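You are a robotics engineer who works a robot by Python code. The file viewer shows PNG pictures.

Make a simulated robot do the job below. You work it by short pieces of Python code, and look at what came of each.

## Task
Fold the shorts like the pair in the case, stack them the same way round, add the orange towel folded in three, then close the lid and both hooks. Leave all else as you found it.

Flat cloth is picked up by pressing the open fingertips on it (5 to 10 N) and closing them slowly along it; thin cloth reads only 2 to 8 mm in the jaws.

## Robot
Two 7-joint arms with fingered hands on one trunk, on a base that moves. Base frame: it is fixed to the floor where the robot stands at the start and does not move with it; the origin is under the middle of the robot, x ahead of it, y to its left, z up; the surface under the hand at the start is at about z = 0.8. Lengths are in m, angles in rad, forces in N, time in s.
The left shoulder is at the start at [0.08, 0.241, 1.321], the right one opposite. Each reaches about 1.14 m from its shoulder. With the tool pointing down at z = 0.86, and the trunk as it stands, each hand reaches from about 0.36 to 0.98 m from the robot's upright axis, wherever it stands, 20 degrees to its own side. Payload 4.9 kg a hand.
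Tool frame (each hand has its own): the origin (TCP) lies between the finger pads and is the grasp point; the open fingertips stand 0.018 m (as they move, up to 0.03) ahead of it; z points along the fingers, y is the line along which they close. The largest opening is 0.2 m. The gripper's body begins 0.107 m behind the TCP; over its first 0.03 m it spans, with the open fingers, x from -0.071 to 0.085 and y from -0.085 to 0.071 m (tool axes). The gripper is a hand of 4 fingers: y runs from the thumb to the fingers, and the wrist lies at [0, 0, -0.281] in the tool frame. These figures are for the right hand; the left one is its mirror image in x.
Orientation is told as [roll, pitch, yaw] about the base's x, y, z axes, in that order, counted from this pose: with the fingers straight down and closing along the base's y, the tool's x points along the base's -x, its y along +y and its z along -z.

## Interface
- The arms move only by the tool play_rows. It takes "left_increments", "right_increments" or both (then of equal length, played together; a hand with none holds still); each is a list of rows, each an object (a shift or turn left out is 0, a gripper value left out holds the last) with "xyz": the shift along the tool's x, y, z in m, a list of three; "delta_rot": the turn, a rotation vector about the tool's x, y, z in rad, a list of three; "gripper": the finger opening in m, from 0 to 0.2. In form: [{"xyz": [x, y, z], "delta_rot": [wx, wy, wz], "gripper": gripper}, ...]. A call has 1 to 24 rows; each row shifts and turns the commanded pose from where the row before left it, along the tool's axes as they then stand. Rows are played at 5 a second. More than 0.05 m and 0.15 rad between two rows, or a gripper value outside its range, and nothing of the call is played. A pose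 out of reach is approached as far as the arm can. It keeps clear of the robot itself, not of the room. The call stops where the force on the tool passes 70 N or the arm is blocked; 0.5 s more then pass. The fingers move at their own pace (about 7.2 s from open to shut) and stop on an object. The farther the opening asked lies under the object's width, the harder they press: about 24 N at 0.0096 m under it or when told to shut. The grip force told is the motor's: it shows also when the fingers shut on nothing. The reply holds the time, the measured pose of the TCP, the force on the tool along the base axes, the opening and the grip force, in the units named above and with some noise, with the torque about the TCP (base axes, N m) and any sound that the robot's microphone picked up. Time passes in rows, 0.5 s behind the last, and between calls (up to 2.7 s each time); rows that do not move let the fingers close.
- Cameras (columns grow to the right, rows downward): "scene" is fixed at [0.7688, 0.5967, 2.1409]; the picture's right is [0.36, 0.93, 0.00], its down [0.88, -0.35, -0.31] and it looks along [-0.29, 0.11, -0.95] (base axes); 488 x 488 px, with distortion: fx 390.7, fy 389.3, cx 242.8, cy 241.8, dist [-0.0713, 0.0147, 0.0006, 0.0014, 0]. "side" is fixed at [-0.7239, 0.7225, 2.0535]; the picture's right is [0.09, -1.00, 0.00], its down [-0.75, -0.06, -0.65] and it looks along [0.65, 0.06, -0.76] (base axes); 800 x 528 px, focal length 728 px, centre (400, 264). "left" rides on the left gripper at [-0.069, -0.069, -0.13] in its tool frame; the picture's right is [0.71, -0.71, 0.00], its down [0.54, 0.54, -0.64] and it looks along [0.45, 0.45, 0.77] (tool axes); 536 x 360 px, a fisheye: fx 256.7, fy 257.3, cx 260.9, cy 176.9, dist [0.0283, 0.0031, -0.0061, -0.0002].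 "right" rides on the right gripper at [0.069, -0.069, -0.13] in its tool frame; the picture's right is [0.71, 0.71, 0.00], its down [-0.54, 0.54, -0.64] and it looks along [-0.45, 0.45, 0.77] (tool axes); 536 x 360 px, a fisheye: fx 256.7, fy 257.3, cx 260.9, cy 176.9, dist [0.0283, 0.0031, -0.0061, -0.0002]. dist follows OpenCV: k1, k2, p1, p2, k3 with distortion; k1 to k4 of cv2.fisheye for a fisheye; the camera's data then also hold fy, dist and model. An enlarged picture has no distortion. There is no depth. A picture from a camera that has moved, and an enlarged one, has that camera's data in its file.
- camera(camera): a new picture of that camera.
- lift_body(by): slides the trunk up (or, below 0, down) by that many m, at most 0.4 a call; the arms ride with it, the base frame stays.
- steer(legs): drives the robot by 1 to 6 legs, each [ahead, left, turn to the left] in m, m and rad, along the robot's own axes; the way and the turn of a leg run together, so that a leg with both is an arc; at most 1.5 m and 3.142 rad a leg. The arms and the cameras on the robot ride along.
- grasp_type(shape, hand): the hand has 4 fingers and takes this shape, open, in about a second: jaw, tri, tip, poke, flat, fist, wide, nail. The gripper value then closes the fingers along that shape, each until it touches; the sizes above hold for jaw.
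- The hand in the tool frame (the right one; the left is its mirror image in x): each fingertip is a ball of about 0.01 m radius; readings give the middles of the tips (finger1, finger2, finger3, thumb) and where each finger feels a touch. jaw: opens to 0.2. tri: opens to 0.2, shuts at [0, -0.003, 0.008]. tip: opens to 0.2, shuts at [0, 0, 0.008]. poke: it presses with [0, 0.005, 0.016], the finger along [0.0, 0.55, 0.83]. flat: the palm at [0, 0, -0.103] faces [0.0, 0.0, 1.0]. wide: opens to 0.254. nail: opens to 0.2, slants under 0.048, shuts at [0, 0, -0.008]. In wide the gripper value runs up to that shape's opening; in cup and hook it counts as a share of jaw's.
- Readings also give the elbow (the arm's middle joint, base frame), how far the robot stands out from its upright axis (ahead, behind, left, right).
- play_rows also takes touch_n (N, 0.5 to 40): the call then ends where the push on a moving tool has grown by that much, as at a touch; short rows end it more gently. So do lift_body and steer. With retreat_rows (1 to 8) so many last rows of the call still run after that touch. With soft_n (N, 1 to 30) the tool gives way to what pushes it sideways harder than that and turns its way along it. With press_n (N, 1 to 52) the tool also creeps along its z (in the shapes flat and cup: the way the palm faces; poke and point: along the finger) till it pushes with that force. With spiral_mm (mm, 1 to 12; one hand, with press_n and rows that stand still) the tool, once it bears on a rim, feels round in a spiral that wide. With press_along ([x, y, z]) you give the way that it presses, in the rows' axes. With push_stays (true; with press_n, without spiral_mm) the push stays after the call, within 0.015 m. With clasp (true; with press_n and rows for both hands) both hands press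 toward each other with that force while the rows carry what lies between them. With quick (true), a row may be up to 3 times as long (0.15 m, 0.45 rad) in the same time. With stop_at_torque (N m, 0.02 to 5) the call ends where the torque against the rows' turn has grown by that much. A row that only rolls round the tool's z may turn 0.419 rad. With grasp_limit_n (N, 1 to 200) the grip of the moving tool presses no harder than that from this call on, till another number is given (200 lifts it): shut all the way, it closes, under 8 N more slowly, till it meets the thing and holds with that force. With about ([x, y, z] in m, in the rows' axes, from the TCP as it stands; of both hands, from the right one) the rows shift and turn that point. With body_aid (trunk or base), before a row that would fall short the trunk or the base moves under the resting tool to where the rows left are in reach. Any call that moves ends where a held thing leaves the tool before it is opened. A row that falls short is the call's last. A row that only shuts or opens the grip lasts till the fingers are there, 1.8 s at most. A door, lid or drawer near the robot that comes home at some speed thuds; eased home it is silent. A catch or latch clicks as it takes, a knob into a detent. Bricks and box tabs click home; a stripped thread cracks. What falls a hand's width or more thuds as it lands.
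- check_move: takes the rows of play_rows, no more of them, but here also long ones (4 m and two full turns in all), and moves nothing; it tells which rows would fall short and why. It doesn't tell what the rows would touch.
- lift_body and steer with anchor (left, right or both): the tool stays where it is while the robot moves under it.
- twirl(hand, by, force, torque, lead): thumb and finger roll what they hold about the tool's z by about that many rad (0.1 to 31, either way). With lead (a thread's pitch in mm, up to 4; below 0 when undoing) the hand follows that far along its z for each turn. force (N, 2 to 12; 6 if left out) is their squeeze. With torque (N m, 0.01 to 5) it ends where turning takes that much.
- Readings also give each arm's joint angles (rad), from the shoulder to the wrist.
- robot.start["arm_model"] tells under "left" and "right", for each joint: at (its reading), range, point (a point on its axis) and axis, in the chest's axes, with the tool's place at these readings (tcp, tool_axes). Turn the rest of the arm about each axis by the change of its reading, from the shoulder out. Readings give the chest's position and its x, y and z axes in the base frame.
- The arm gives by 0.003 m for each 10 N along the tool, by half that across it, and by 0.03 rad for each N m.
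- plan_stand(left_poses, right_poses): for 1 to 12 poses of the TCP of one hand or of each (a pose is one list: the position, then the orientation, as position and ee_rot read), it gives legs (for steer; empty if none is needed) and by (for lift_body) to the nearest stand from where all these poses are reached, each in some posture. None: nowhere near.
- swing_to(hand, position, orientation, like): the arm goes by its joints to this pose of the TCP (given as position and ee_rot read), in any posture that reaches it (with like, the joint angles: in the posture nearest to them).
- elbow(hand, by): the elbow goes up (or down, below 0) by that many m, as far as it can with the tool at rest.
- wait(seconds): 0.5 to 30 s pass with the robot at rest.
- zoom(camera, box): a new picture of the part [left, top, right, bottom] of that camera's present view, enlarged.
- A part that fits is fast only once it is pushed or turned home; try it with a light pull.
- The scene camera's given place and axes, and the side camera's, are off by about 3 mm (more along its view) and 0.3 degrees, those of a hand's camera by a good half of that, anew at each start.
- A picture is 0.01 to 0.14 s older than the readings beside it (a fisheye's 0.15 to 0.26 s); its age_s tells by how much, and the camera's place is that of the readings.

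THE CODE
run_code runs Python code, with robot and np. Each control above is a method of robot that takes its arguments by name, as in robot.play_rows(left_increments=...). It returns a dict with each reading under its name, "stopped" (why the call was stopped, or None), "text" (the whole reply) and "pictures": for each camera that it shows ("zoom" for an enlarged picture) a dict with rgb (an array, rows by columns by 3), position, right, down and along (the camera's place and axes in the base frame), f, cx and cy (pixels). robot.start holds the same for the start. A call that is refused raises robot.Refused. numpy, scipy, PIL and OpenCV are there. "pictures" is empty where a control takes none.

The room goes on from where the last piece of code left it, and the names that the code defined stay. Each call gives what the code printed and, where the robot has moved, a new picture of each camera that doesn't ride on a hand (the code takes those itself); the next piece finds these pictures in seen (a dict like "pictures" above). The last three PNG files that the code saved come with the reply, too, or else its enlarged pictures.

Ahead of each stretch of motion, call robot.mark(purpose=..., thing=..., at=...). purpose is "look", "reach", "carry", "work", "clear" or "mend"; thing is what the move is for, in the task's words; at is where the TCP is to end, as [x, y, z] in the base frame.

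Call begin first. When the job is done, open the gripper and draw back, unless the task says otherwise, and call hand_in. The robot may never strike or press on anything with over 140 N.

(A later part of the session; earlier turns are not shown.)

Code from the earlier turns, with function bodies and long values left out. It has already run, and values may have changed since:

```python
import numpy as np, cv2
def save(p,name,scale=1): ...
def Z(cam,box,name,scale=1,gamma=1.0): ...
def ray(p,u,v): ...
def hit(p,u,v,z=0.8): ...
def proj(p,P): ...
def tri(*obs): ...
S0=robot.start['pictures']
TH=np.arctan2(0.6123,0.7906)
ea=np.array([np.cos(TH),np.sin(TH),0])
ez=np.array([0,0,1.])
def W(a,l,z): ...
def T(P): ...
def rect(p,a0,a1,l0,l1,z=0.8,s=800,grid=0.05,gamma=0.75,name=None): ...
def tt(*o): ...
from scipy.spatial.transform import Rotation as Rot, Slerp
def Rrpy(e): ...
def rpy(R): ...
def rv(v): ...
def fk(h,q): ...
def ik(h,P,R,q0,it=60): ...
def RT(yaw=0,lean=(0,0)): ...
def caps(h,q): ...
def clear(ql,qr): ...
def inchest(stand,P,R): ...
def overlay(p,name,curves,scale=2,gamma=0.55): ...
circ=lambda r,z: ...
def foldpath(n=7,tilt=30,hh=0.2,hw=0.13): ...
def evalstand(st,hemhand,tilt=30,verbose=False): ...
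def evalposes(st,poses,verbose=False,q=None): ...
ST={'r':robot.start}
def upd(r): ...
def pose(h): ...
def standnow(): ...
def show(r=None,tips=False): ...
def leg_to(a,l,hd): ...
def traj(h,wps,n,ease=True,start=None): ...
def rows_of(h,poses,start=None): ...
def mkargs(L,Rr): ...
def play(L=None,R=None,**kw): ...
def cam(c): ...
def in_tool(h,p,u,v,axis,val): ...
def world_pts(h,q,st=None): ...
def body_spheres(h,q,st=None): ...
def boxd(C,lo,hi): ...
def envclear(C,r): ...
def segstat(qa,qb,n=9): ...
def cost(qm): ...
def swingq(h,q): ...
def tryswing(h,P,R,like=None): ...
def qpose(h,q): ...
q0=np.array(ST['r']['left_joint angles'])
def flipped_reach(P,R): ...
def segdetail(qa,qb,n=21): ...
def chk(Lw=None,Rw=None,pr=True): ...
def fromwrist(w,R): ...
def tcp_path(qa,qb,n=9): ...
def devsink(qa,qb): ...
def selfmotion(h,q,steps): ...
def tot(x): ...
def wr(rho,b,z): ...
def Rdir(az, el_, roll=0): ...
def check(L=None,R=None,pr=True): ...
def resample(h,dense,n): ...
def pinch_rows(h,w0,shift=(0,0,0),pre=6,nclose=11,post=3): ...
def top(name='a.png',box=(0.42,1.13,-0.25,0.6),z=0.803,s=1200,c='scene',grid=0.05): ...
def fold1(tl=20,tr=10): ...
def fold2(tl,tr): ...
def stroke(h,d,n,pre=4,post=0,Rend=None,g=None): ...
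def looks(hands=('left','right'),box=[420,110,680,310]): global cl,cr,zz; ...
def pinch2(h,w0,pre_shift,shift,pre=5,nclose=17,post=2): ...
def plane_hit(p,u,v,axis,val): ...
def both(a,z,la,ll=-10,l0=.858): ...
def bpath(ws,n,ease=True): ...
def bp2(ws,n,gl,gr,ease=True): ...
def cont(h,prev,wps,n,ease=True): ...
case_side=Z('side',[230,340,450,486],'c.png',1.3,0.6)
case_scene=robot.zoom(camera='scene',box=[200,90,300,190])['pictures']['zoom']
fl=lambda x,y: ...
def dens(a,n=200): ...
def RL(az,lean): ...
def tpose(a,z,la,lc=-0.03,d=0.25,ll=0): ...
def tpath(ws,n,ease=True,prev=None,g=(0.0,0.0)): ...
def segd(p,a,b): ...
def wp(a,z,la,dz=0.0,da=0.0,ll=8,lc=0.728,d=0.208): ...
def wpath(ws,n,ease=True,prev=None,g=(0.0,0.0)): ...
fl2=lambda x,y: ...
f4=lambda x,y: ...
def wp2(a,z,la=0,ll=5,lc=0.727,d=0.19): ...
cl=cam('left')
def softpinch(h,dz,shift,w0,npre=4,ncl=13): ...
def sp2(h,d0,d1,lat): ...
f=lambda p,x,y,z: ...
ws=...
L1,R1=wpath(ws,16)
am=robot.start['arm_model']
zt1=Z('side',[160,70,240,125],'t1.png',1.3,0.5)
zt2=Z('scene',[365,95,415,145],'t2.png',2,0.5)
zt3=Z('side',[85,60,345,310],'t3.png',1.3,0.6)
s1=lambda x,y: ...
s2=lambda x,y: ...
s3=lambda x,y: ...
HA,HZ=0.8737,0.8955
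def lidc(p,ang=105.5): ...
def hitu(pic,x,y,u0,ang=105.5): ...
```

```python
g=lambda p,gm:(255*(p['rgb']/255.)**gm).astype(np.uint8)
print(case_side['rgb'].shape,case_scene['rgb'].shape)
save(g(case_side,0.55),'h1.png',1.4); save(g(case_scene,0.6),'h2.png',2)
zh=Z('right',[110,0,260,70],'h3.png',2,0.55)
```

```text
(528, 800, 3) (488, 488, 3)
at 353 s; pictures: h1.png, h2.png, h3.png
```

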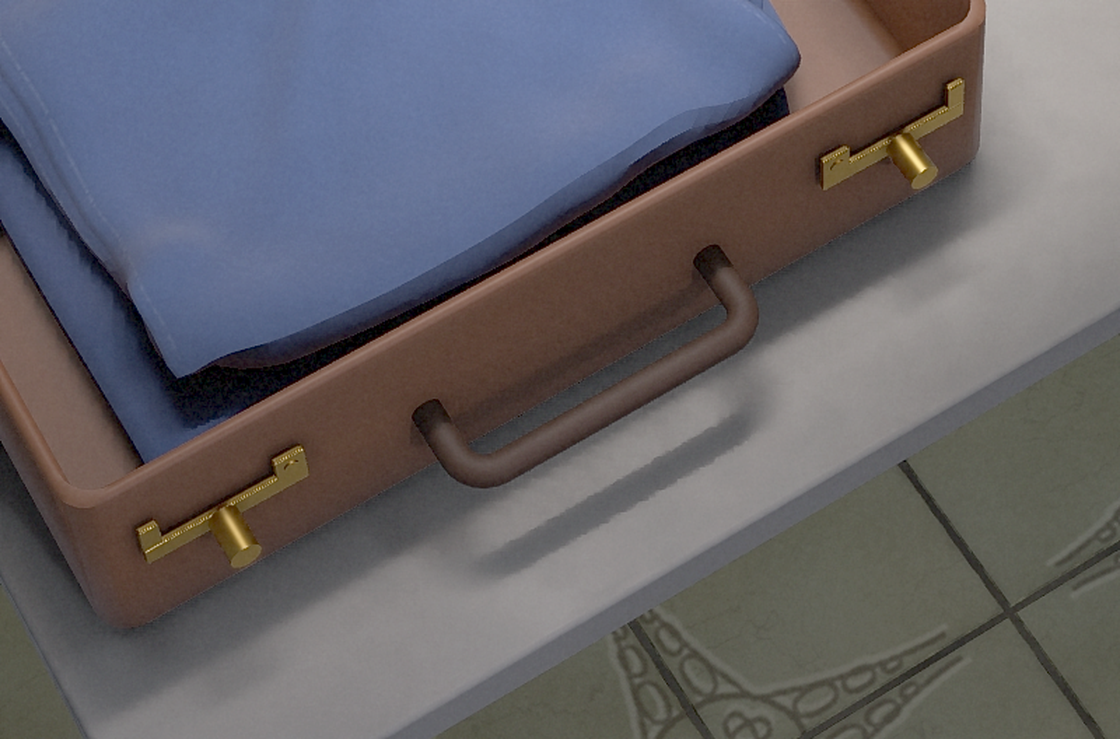

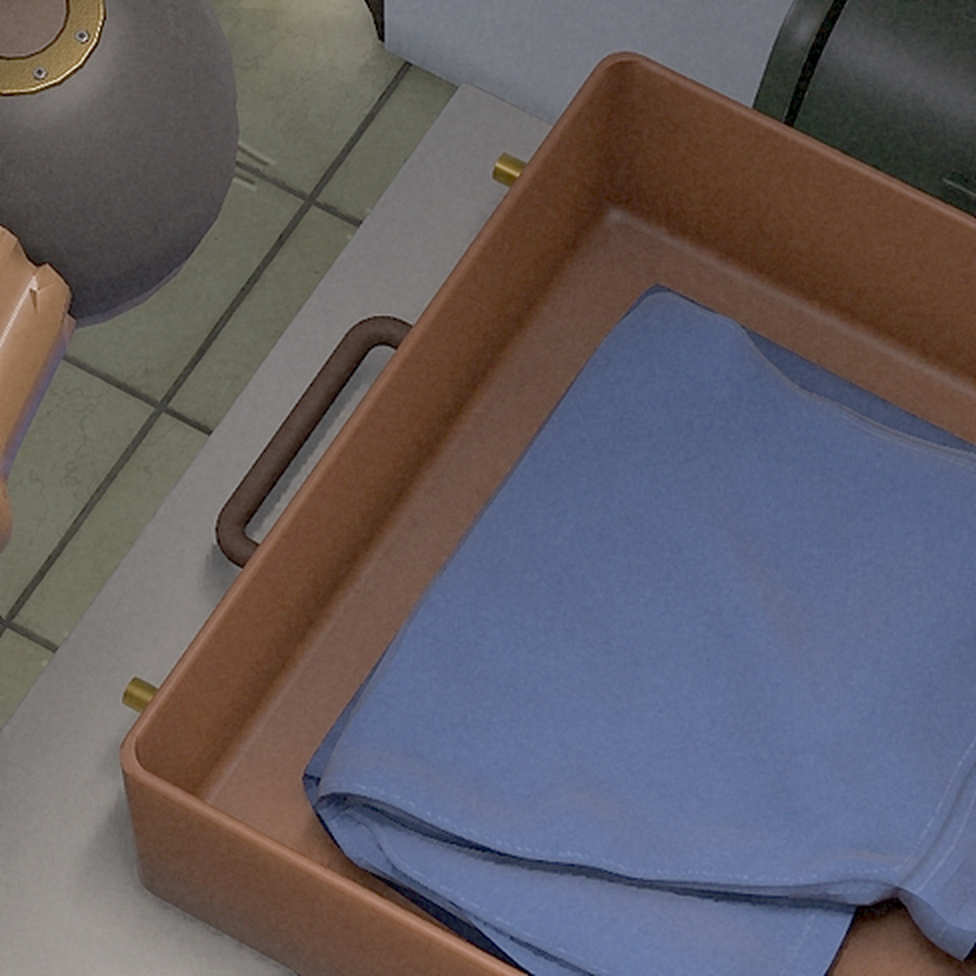

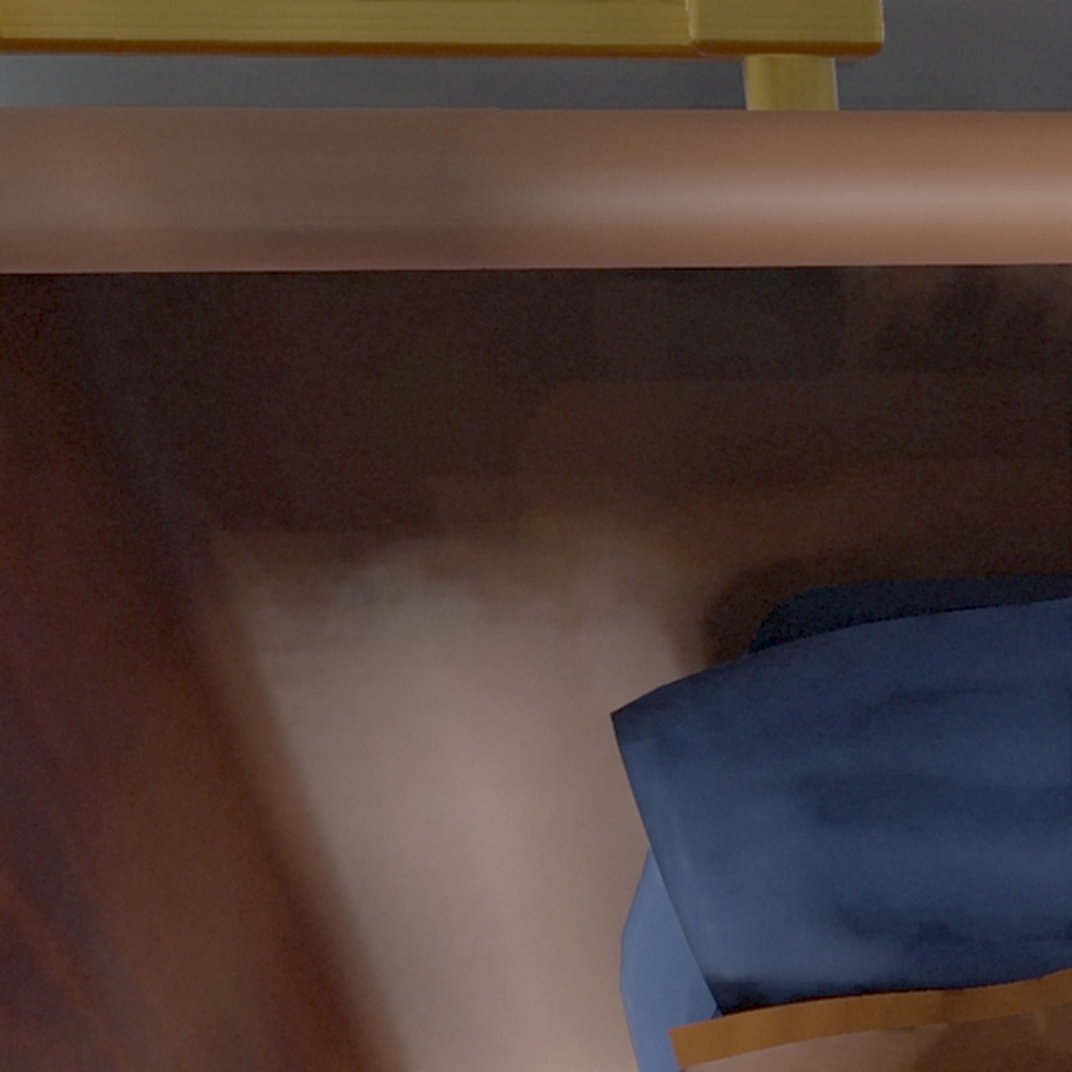

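```python
robot.mark(purpose='clear',thing='orange towel',at=list(map(float,W(0.60,0.732,1.02))))
def rel(h,yaw,ll,end,Rend):
    P,R_=pose(h)
    a=[(P+W(0,0,-0.003),R_,None),(P+W(0,0,-0.003),R_,0.02),(P+W(0,0,-0.002),R_,0.03),(P+W(0,0,0),R_,0.04),(P+W(0,0,0.003),R_,0.045),(P+W(0,0,0.007),R_,0.05)]
    p=T(P)
    return a+cont(h,a,[(0.4,W(p[0]-0.002,p[1],0.93),R_,0.05),(1,W(*end),Rend,0.055)],8)
L1=rel('left',-225,10,(0.61,0.86,1.03),RT(-215,(-5,8)))
R1=rel('right',-45,-10,(0.60,0.60,1.02),RT(-45,(-5,-8)))
if check(L1,R1):
    r=play(L1,R1); show()
    zs=Z('scene',[220,95,345,220],'sc.png',2,0.7)
    looks(('left','right'),None)
```

```text
check: every row is in reach
t 357.1 stopped None stand [0.141 0.689 0.116 1.324]
  left T [0.6105 0.8602 1.0303] zT [ 0.09 -0.14 -0.99] yT [-0.57 -0.82  0.06] F [-3.  -0.3 -3.5] w 0.0549 gf 0.1 q [ 1.06  1.5  -1.58  2.47  1.45 -1.47 -0.77] elb [0.47 1.3  1.29]
  right T [0.5993 0.5999 1.0203] zT [ 0.09  0.14 -0.99] yT [0.7  0.7  0.16] F [-0.9  1.2  0.1] w 0.0541 gf 0.1 q [ 0.84  1.35 -1.54  2.46  1.35 -1.62  0.81] elb [0.54 0.15 1.23]
  | left joints allow a turn about the tool's z of: [2.269, -3.84]
  | right joints allow a turn about the tool's z of: [2.269, -3.84]
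at 357 s; pictures: scene, side, sc.png, l.png, r.png
```

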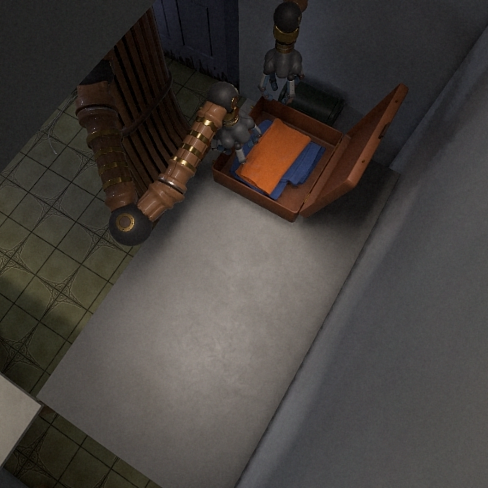

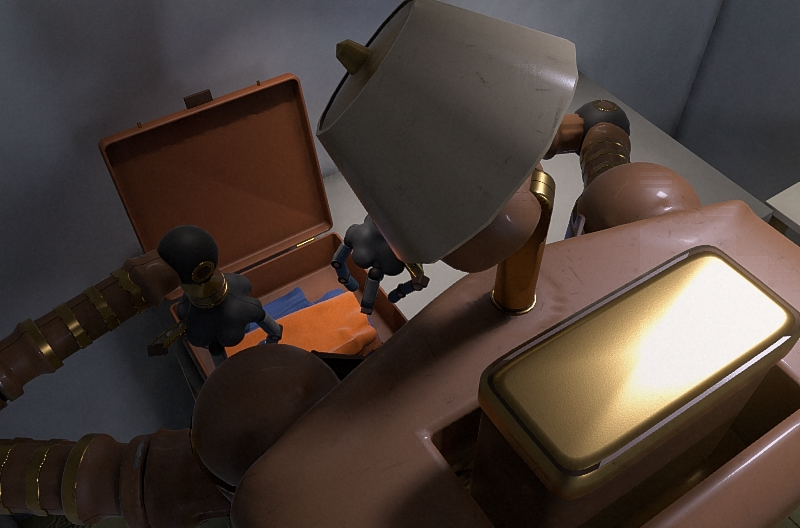

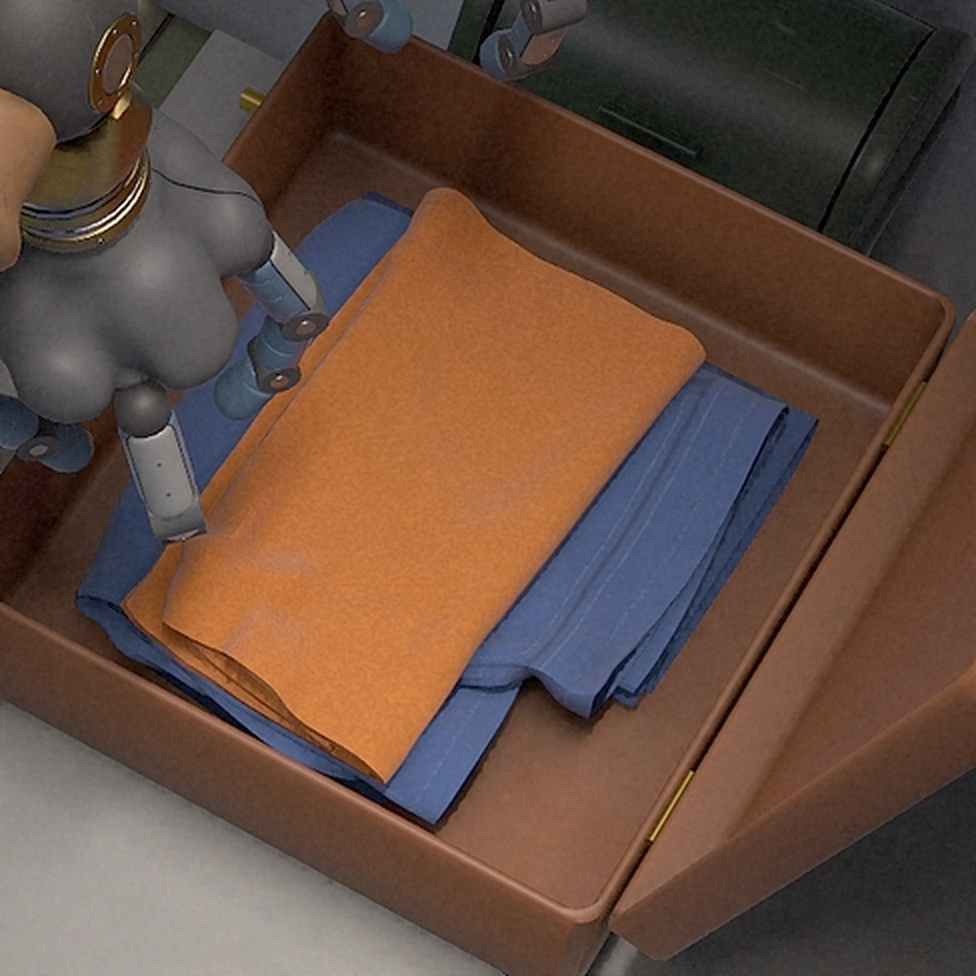

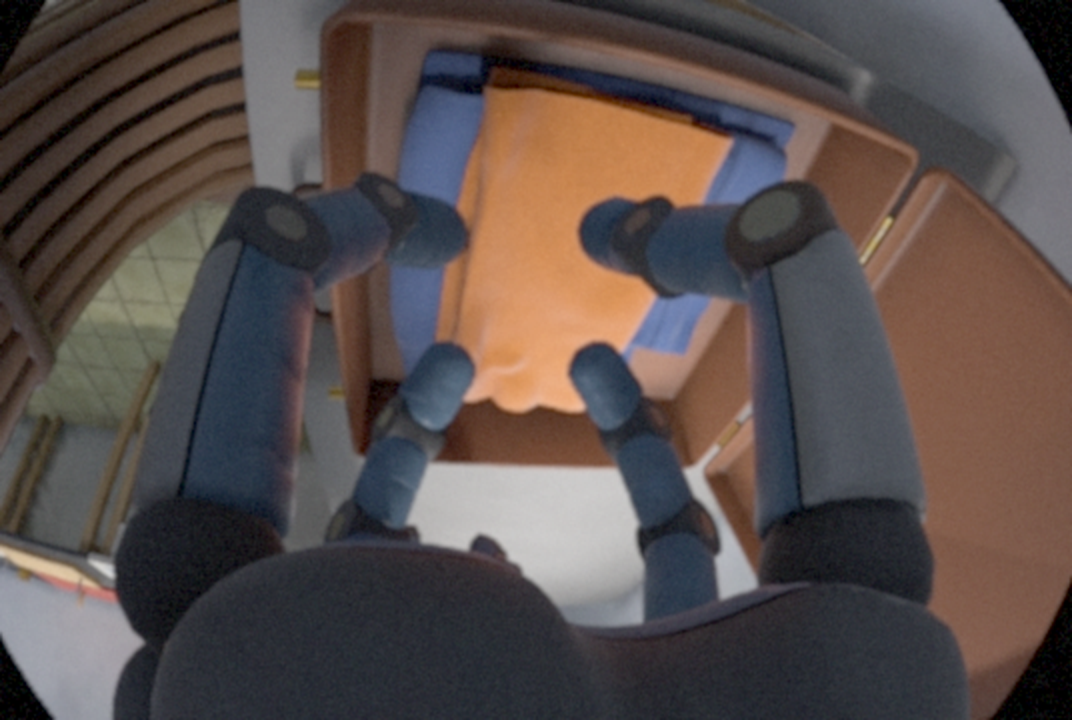

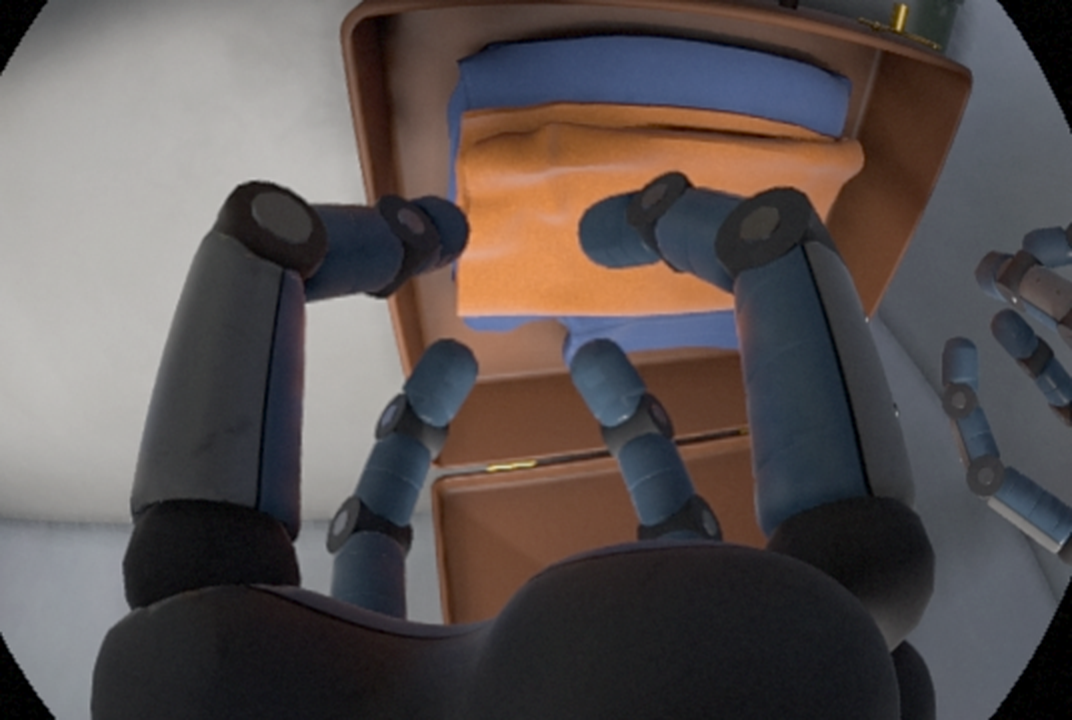

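```python
zs2=Z('scene',[228,158,282,202],'sc2.png',2,0.65)
zr=Z('right',[210,10,450,190],'zr.png',2,0.6)
zl=Z('left',[200,10,410,150],'zl.png',2,0.55)
```

```text
at 357 s; pictures: sc2.png, zr.png, zl.png
```

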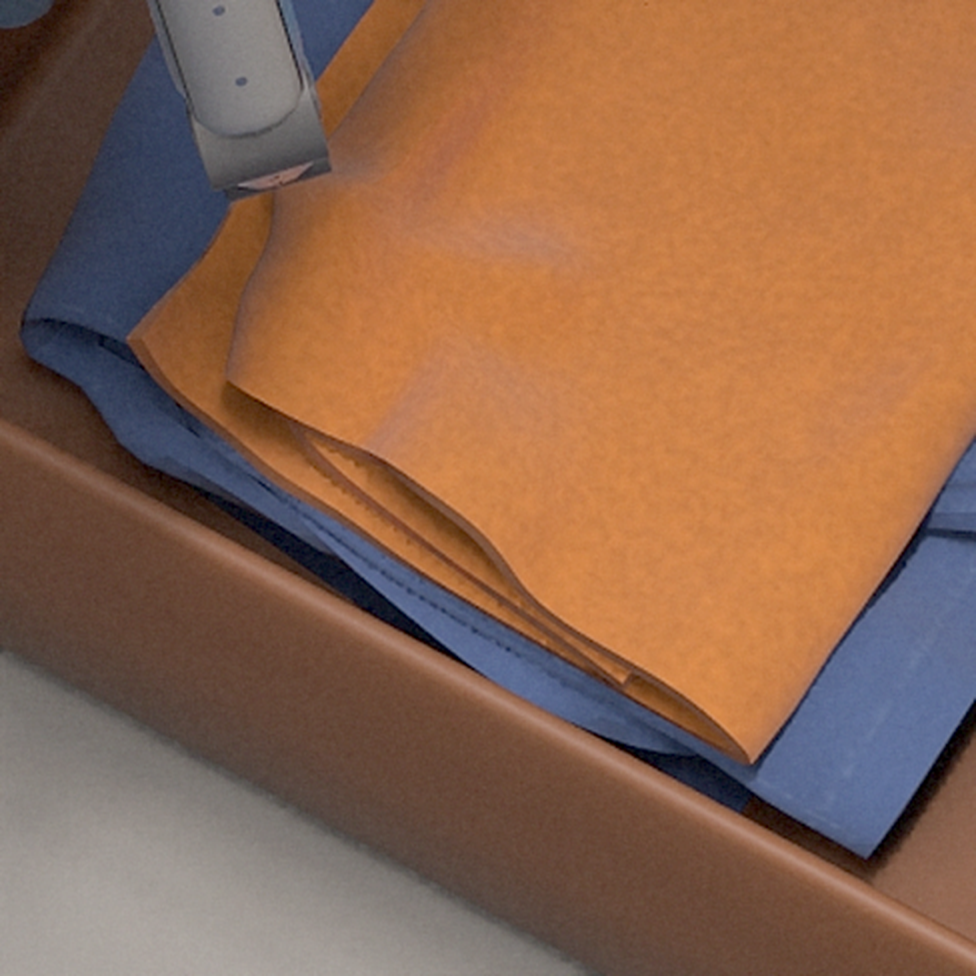

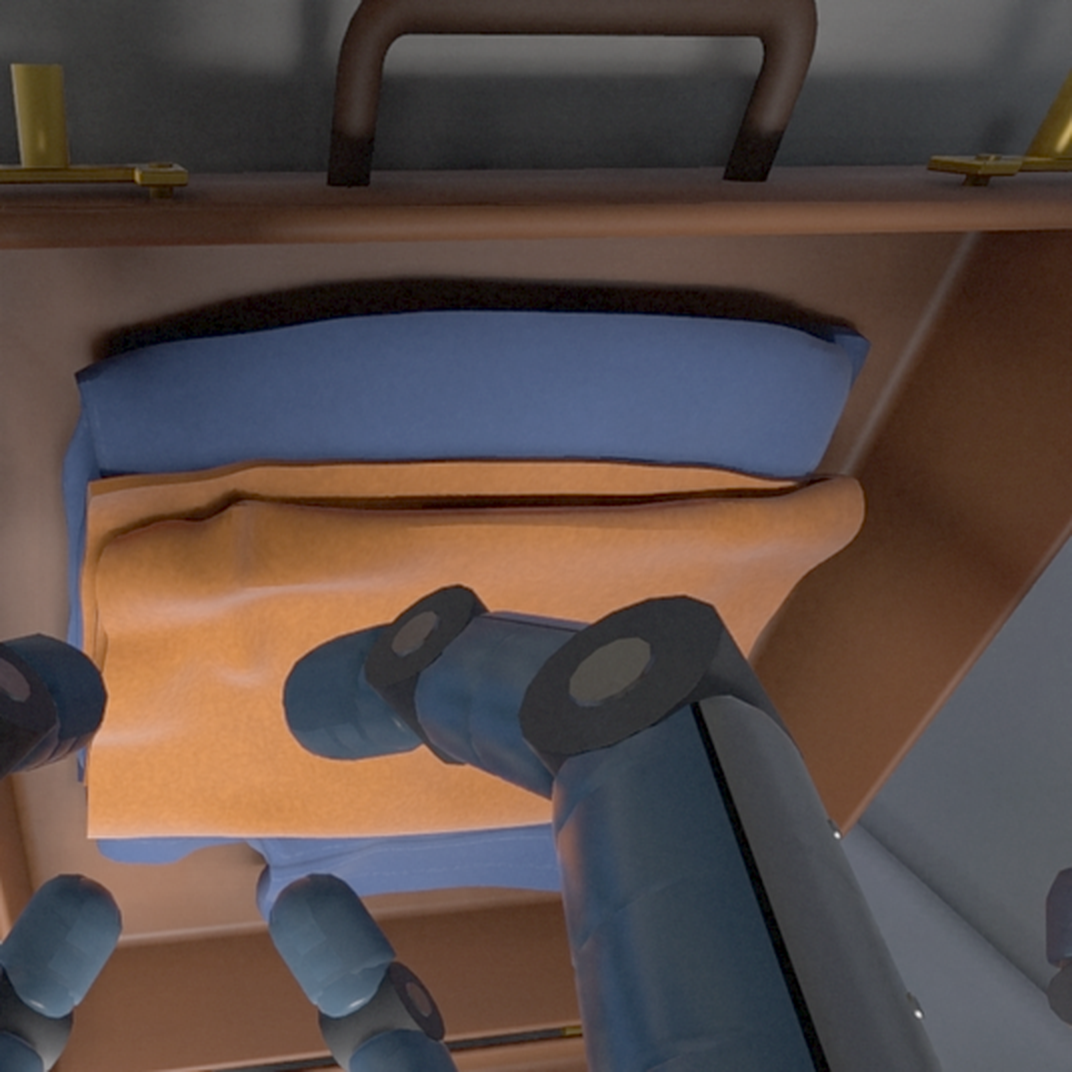

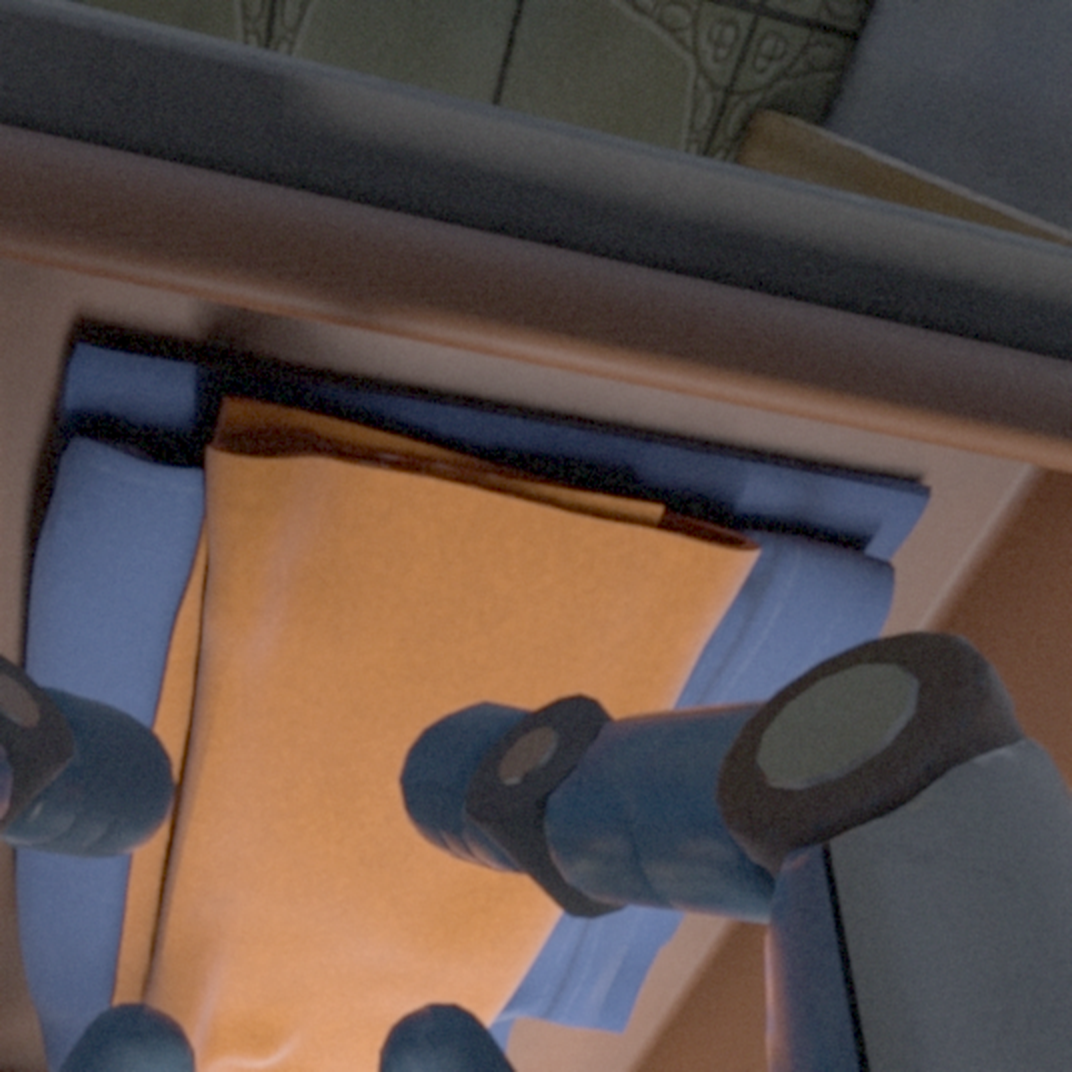

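```python
zr_top=zr
print('towel: Y R',tt((zs2,752/2,762/2),(zr,89/2,837/2)),'E2 R',tt((zs2,128/2,340/2),(zr,89/2,482/2)),'X R',tt((zs2,228/2,380/2),(zr,102/2,550/2)))
print('X L',tt((zl,207/2,447/2),(zr,855/2,480/2)),'E1 L',T(hit(zl,663/2,507/2,0.84)).round(3),'Y L',T(hit(zl,760/2,546/2,0.84)).round(3),'E1 R',T(hit(zs2,628/2,682/2,0.84)).round(3))
def fk(h,q):
    d=am[h]; Rm=np.eye(3); t=np.zeros(3); pts=[]; axs=[]
    for i in range(7):
        a=np.array(d['axis'][i]);a=a/np.linalg.norm(a); p=np.array(d['point'][i])
        pts.append(Rm@p+t); axs.append(Rm@a)
        Ri=rv(a*(q[i]-d['at'][i]))
        t=Rm@(p-Ri@p)+t; Rm=Rm@Ri
    return Rm@np.array(d['tcp'])+t, Rm@np.array(d['tool_axes']).T, np.array(pts), np.array(axs)
def chest(st):
    a,l,hd,z=st; Rc=rv(ez*(TH+np.radians(hd))); return W(a+0.0037,l,z),Rc
r=ST['r']
for h in ('left','right'):
    p,Rm,_,_=fk(h,r[h+'_joint angles']); c,Rc=chest(standnow()); P,R_=pose(h)
    print(h,(c+Rc@p-P).round(4),Rot.from_matrix((Rc@Rm).T@R_).magnitude().round(3))
def ik(h,st,P,R_,q,it=60):
    c,Rc=chest(st); Pc=Rc.T@(P-c); Rt=Rc.T@R_; q=np.array(q,float); rg=np.array(am[h]['range']); mid=rg.mean(1); hw=(rg[:,1]-rg[:,0])/2
    for k in range(it):
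        p,Rm,pts,axs=fk(h,q); e=np.r_[Pc-p,Rot.from_matrix(Rt@Rm.T).as_rotvec()]
        J=np.r_[np.cross(axs,p-pts).T,axs.T]; Ji=J.T@np.linalg.inv(J@J.T+1e-4*np.eye(6))
        x=(q-mid)/hw; g=-0.05*x**5
        dq=Ji@e+(np.eye(7)-Ji@J)@g*(k<10); dq*=min(1,0.3/np.abs(dq).max()); q=np.clip(q+dq,rg[:,0],rg[:,1])
        if np.abs(e).max()<2e-4 and k>10: break
    return q,np.linalg.norm(e[:3]),np.linalg.norm(e[3:]),np.array([T(c+Rc@x) for x in pts])
def lidP(ang,u,n,l=0.7265):
    a=np.radians(ang); return W(HA-u*np.cos(a)+n*np.sin(a),l,HZ+u*np.sin(a)+n*np.cos(a))
def lidpose(ang,lean,w,yaw=-135,u=0.370,n=0.0050,l=0.7265):
    """near tips' centres at lid coords (u,n); lean = wrist toward the robot"""
    R_=RT(yaw,(-lean,0)); la=np.radians(lean); zt=np.sin(la)*ea-np.cos(la)*ez; ft=np.cos(la)*ea+np.sin(la)*ez
    return lidP(ang,u,n,l)+ft*(w/2+0.01)/np.sqrt(2)-0.008*zt,R_
q0=r['left_joint angles']
for st in [(0.03,0.52,-25,1.47),(0.12,0.46,0,1.47),(0.05,0.55,-30,1.50)]:
    print(st); q=q0
    seq=[(W(0.8,0.78,1.3),RT(-170,(0,0)))]+[lidpose(a,ln,0.04) for a,ln in[(105.5,-8),(90,3),(70,16),(50,29),(30,41),(15,51),(0,60)]]
    seq+=[(W(0.49,0.87,0.84),RT(-90,(-50,0))),(W(0.49,0.59,0.84),RT(-90,(-50,0)))]
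    for P,R_ in seq:
        q,e1,e2,pts=ik('left',st,P,R_,q); print('  ',T(P).round(3),q.round(2),round(e1,4),'elb',pts[3].round(2),'wr',pts[5].round(2),'dtr',round(np.hypot(pts[5][0]-st[0],pts[5][1]-st[1]),3))
```

```text
towel: Y R (array([0.7461, 0.576 , 0.8381]), array([0.0024, 0.0024])) E2 R (array([0.588 , 0.59  , 0.8407]), array([0.0008, 0.0008])) X R (array([0.6107, 0.5927, 0.8413]), array([0.001, 0.001]))
X L (array([0.5965, 0.873 , 0.8512]), array([0.0008, 0.0008])) E1 L [0.73  0.874 0.84 ] Y L [0.765 0.868 0.84 ] E1 R [0.715 0.575 0.84 ]
Traceback (most recent call last):
  File "code169", line 17, in <module>
    print(h,(c+Rc@p-P).round(4),Rot.from_matrix((Rc@Rm).T@R_).magnitude().round(3))
                                ^^^^^^^^^^^^^^^^^^^^^^^^^^^^^^^^^^^^^^^^^^^^^^^
AttributeError: 'float' object has no attribute 'round'
at 357 s; pictures: none, as the robot has not moved
```

```python
for h in ('left','right'):
    p,Rm,_,_=fk(h,r[h+'_joint angles']); c,Rc=chest(standnow()); P,R_=pose(h)
    print(h,(c+Rc@p-P).round(4),round(Rot.from_matrix((Rc@Rm).T@R_).magnitude(),3))
def ik(h,st,P,R_,q,it=60):
    c,Rc=chest(st); Pc=Rc.T@(P-c); Rt=Rc.T@R_; q=np.array(q,float); rg=np.array(am[h]['range']); mid=rg.mean(1); hw=(rg[:,1]-rg[:,0])/2
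    for k in range(it):
        p,Rm,pts,axs=fk(h,q); e=np.r_[Pc-p,Rot.from_matrix(Rt@Rm.T).as_rotvec()]
        J=np.r_[np.cross(axs,p-pts).T,axs.T]; Ji=J.T@np.linalg.inv(J@J.T+1e-4*np.eye(6))
        x=(q-mid)/hw; g=-0.05*x**5
        dq=Ji@e+(np.eye(7)-Ji@J)@g*(k<10); dq*=min(1,0.3/np.abs(dq).max()); q=np.clip(q+dq,rg[:,0],rg[:,1])
        if np.abs(e).max()<2e-4 and k>10: break
    return q,np.linalg.norm(e[:3]),np.linalg.norm(e[3:]),np.array([T(c+Rc@x) for x in pts])
def lidP(ang,u,n,l=0.7265):
    a=np.radians(ang); return W(HA-u*np.cos(a)+n*np.sin(a),l,HZ+u*np.sin(a)+n*np.cos(a))
def lidpose(ang,lean,w,yaw=-135,u=0.370,n=0.0050,l=0.7265):
    """near tips' centres at lid coords (u,n); lean = wrist toward the robot"""
    R_=RT(yaw,(-lean,0)); la=np.radians(lean); zt=np.sin(la)*ea-np.cos(la)*ez; ft=np.cos(la)*ea+np.sin(la)*ez
    return lidP(ang,u,n,l)+ft*(w/2+0.01)/np.sqrt(2)-0.008*zt,R_
q0=r['left_joint angles']
for st in [(0.03,0.52,-25,1.47),(0.12,0.46,0,1.47),(0.05,0.55,-30,1.50)]:
    print(st); q=q0
    seq=[(W(0.8,0.78,1.3),RT(-170,(0,0)))]+[lidpose(a,ln,0.04) for a,ln in[(105.5,-8),(90,3),(70,16),(50,29),(30,41),(15,51),(0,60)]]
    seq+=[(W(0.49,0.87,0.84),RT(-90,(-50,0))),(W(0.49,0.59,0.84),RT(-90,(-50,0)))]
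    for P,R_ in seq:
        q,e1,e2,pts=ik('left',st,P,R_,q); print('  ',T(P).round(3),q.round(2),round(e1,4),'elb',pts[3].round(2),'wr',pts[5].round(2),'dtr',round(np.hypot(pts[5][0]-st[0],pts[5][1]-st[1]),3))
```

```text
left [-0.0001 -0.0037  0.0035] 0.007
right [ 0.0006 -0.0034  0.0035] 0.009
(0.03, 0.52, -25, 1.47)
   [0.8  0.78 1.3 ] [ 1.41  1.71 -1.46  1.76  1.74 -1.65 -0.6 ] 0.0 elb [0.48 1.05 1.54] wr [0.8  0.78 1.58] dtr 0.813
   [1.    0.726 1.256] [ 0.79  1.66 -1.63  0.68  1.72 -1.75 -0.46] 0.0 elb [0.63 0.82 1.51] wr [1.04 0.73 1.53] dtr 1.029
   [0.899 0.727 1.275] [ 1.19  1.71 -1.55  1.49  1.68 -1.56 -0.04] 0.0 elb [0.55 0.98 1.54] wr [0.88 0.73 1.55] dtr 0.879
   [0.77  0.727 1.258] [ 1.49  1.71 -1.53  2.12  1.47 -1.41  0.31] 0.0 elb [0.46 1.07 1.54] wr [0.69 0.73 1.53] dtr 0.694
   [0.654 0.726 1.199] [ 1.69  1.64 -1.69  2.57  1.   -1.35  0.63] 0.0099 elb [0.38 1.11 1.5 ] wr [0.53 0.73 1.44] dtr 0.538
   [0.567 0.727 1.105] [ 1.83  1.52 -2.29  2.57  0.14 -1.4   0.84] 0.1366 elb [0.31 1.14 1.42] wr [0.45 0.77 1.27] dtr 0.487
   [0.525 0.726 1.018] [ 1.87  1.31 -2.57  2.57 -0.53 -1.4   0.89] 0.1107 elb [0.28 1.12 1.32] wr [0.37 0.74 1.2 ] dtr 0.406
   [0.507 0.727 0.923] [ 1.87  1.24 -2.57  2.49 -1.05 -1.43  1.11] 0.2937 elb [0.28 1.11 1.29] wr [0.39 0.73 1.17] dtr 0.411
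   [0.49 0.87 0.84] [ 1.87  1.41 -2.57  2.33 -0.97 -1.04  2.08] 0.3303 elb [0.29 1.13 1.36] wr [0.42 0.82 1.13] dtr 0.491
   [0.49 0.59 0.84] [ 1.3   0.95 -2.57  2.23 -0.52 -1.73  2.08] 0.1487 elb [0.44 0.95 1.19] wr [0.36 0.56 1.07] dtr 0.337
(0.12, 0.46, 0, 1.47)
   [0.8  0.78 1.3 ] [ 0.98  1.72 -1.47  1.75  1.74 -1.65 -0.61] 0.0 elb [0.48 1.04 1.54] wr [0.8  0.78 1.58] dtr 0.751
   [1.    0.726 1.256] [ 0.34  1.66 -1.63  0.64  1.72 -1.75 -0.48] 0.0 elb [0.63 0.81 1.51] wr [1.04 0.73 1.53] dtr 0.956
   [0.899 0.727 1.275] [ 0.75  1.71 -1.55  1.48  1.68 -1.56 -0.06] 0.0 elb [0.55 0.97 1.54] wr [0.88 0.73 1.55] dtr 0.81
   [0.77  0.727 1.258] [ 1.06  1.71 -1.53  2.11  1.47 -1.4   0.29] 0.0 elb [0.45 1.06 1.54] wr [0.69 0.73 1.53] dtr 0.632
   [0.654 0.726 1.199] [ 1.27  1.63 -1.69  2.57  1.01 -1.35  0.61] 0.0048 elb [0.37 1.11 1.49] wr [0.52 0.73 1.44] dtr 0.483
   [0.567 0.727 1.105] [ 1.47  1.45 -2.26  2.57  0.16 -1.39  0.74] 0.1312 elb [0.28 1.13 1.39] wr [0.44 0.77 1.27] dtr 0.449
   [0.525 0.726 1.018] [ 1.87  1.17 -2.57  2.57 -0.46 -1.16  0.51] 0.0997 elb [0.1  1.09 1.27] wr [0.35 0.76 1.19] dtr 0.381
   [0.507 0.727 0.923] [ 1.87  1.18 -2.57  2.47 -1.06 -1.08  0.86] 0.2731 elb [0.1  1.09 1.27] wr [0.36 0.78 1.16] dtr 0.405
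   [0.49 0.87 0.84] [ 1.87  1.28 -2.57  2.19 -0.82 -0.67  1.75] 0.18 elb [0.1  1.11 1.31] wr [0.37 0.89 1.08] dtr 0.498
   [0.49 0.59 0.84] [ 1.    0.94 -2.57  2.24 -0.58 -1.67  1.99] 0.166 elb [0.4  0.98 1.18] wr [0.37 0.57 1.08] dtr 0.278
(0.05, 0.55, -30, 1.5)
   [0.8  0.78 1.3 ] [ 1.54  1.68 -1.48  1.89  1.7  -1.62 -0.51] 0.0 elb [0.51 1.07 1.55] wr [0.8  0.78 1.58] dtr 0.784
   [1.    0.726 1.256] [ 0.99  1.64 -1.62  0.96  1.72 -1.69 -0.29] 0.0 elb [0.65 0.88 1.53] wr [1.04 0.73 1.53] dtr 1.004
   [0.899 0.727 1.275] [ 1.32  1.68 -1.57  1.63  1.65 -1.53  0.06] 0.0 elb [0.58 1.01 1.55] wr [0.88 0.73 1.55] dtr 0.853
   [0.77  0.727 1.258] [ 1.59  1.68 -1.57  2.23  1.41 -1.39  0.4 ] 0.0 elb [0.49 1.09 1.55] wr [0.69 0.73 1.53] dtr 0.666
   [0.654 0.726 1.199] [ 1.76  1.62 -1.8   2.57  0.88 -1.38  0.75] 0.0525 elb [0.42 1.13 1.52] wr [0.56 0.74 1.44] dtr 0.541
   [0.567 0.727 1.105] [ 1.82  1.5  -2.5   2.57 -0.06 -1.49  0.97] 0.1391 elb [0.38 1.14 1.44] wr [0.44 0.77 1.25] dtr 0.45
   [0.525 0.726 1.018] [ 1.87  1.28 -2.57  2.57 -0.68 -1.52  0.98] 0.1906 elb [0.35 1.12 1.34] wr [0.41 0.73 1.22] dtr 0.4
   [0.507 0.727 0.923] [ 1.87  1.23 -2.57  2.52 -1.34 -1.68  1.21] 0.4152 elb [0.35 1.11 1.32] wr [0.42 0.72 1.21] dtr 0.403
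   [0.49 0.87 0.84] [ 1.87  1.43 -2.57  2.48 -1.44 -1.32  2.2 ] 0.5284 elb [0.36 1.14 1.41] wr [0.44 0.78 1.21] dtr 0.452
   [0.49 0.59 0.84] [ 1.24  0.91 -2.57  2.16 -0.48 -1.82  2.22] 0.1609 elb [0.5  0.92 1.2 ] wr [0.38 0.54 1.08] dtr 0.326
at 357 s; pictures: none, as the robot has not moved
```

```python
rect(S0['scene'],-1.0,0.6,-0.4,1.6,0.0,500,0.2,0.5,'f1.png')
rect(S0['side'],-1.0,0.6,-0.4,1.6,0.0,500,0.2,0.5,'f2.png')
sc=cam('scene'); rect(sc,-1.0,0.6,-0.4,1.6,0.0,500,0.2,0.5,'f3.png')
print(T(np.array(S0['scene']['position'])),T(np.array(S0['side']['position'])),list(S0.keys()))
```

```text
[0.9732 0.001  2.1409] [-0.1299  1.0145  2.0535] ['scene', 'right', 'left', 'side']
at 357 s; pictures: f1.png, f2.png, f3.png
```

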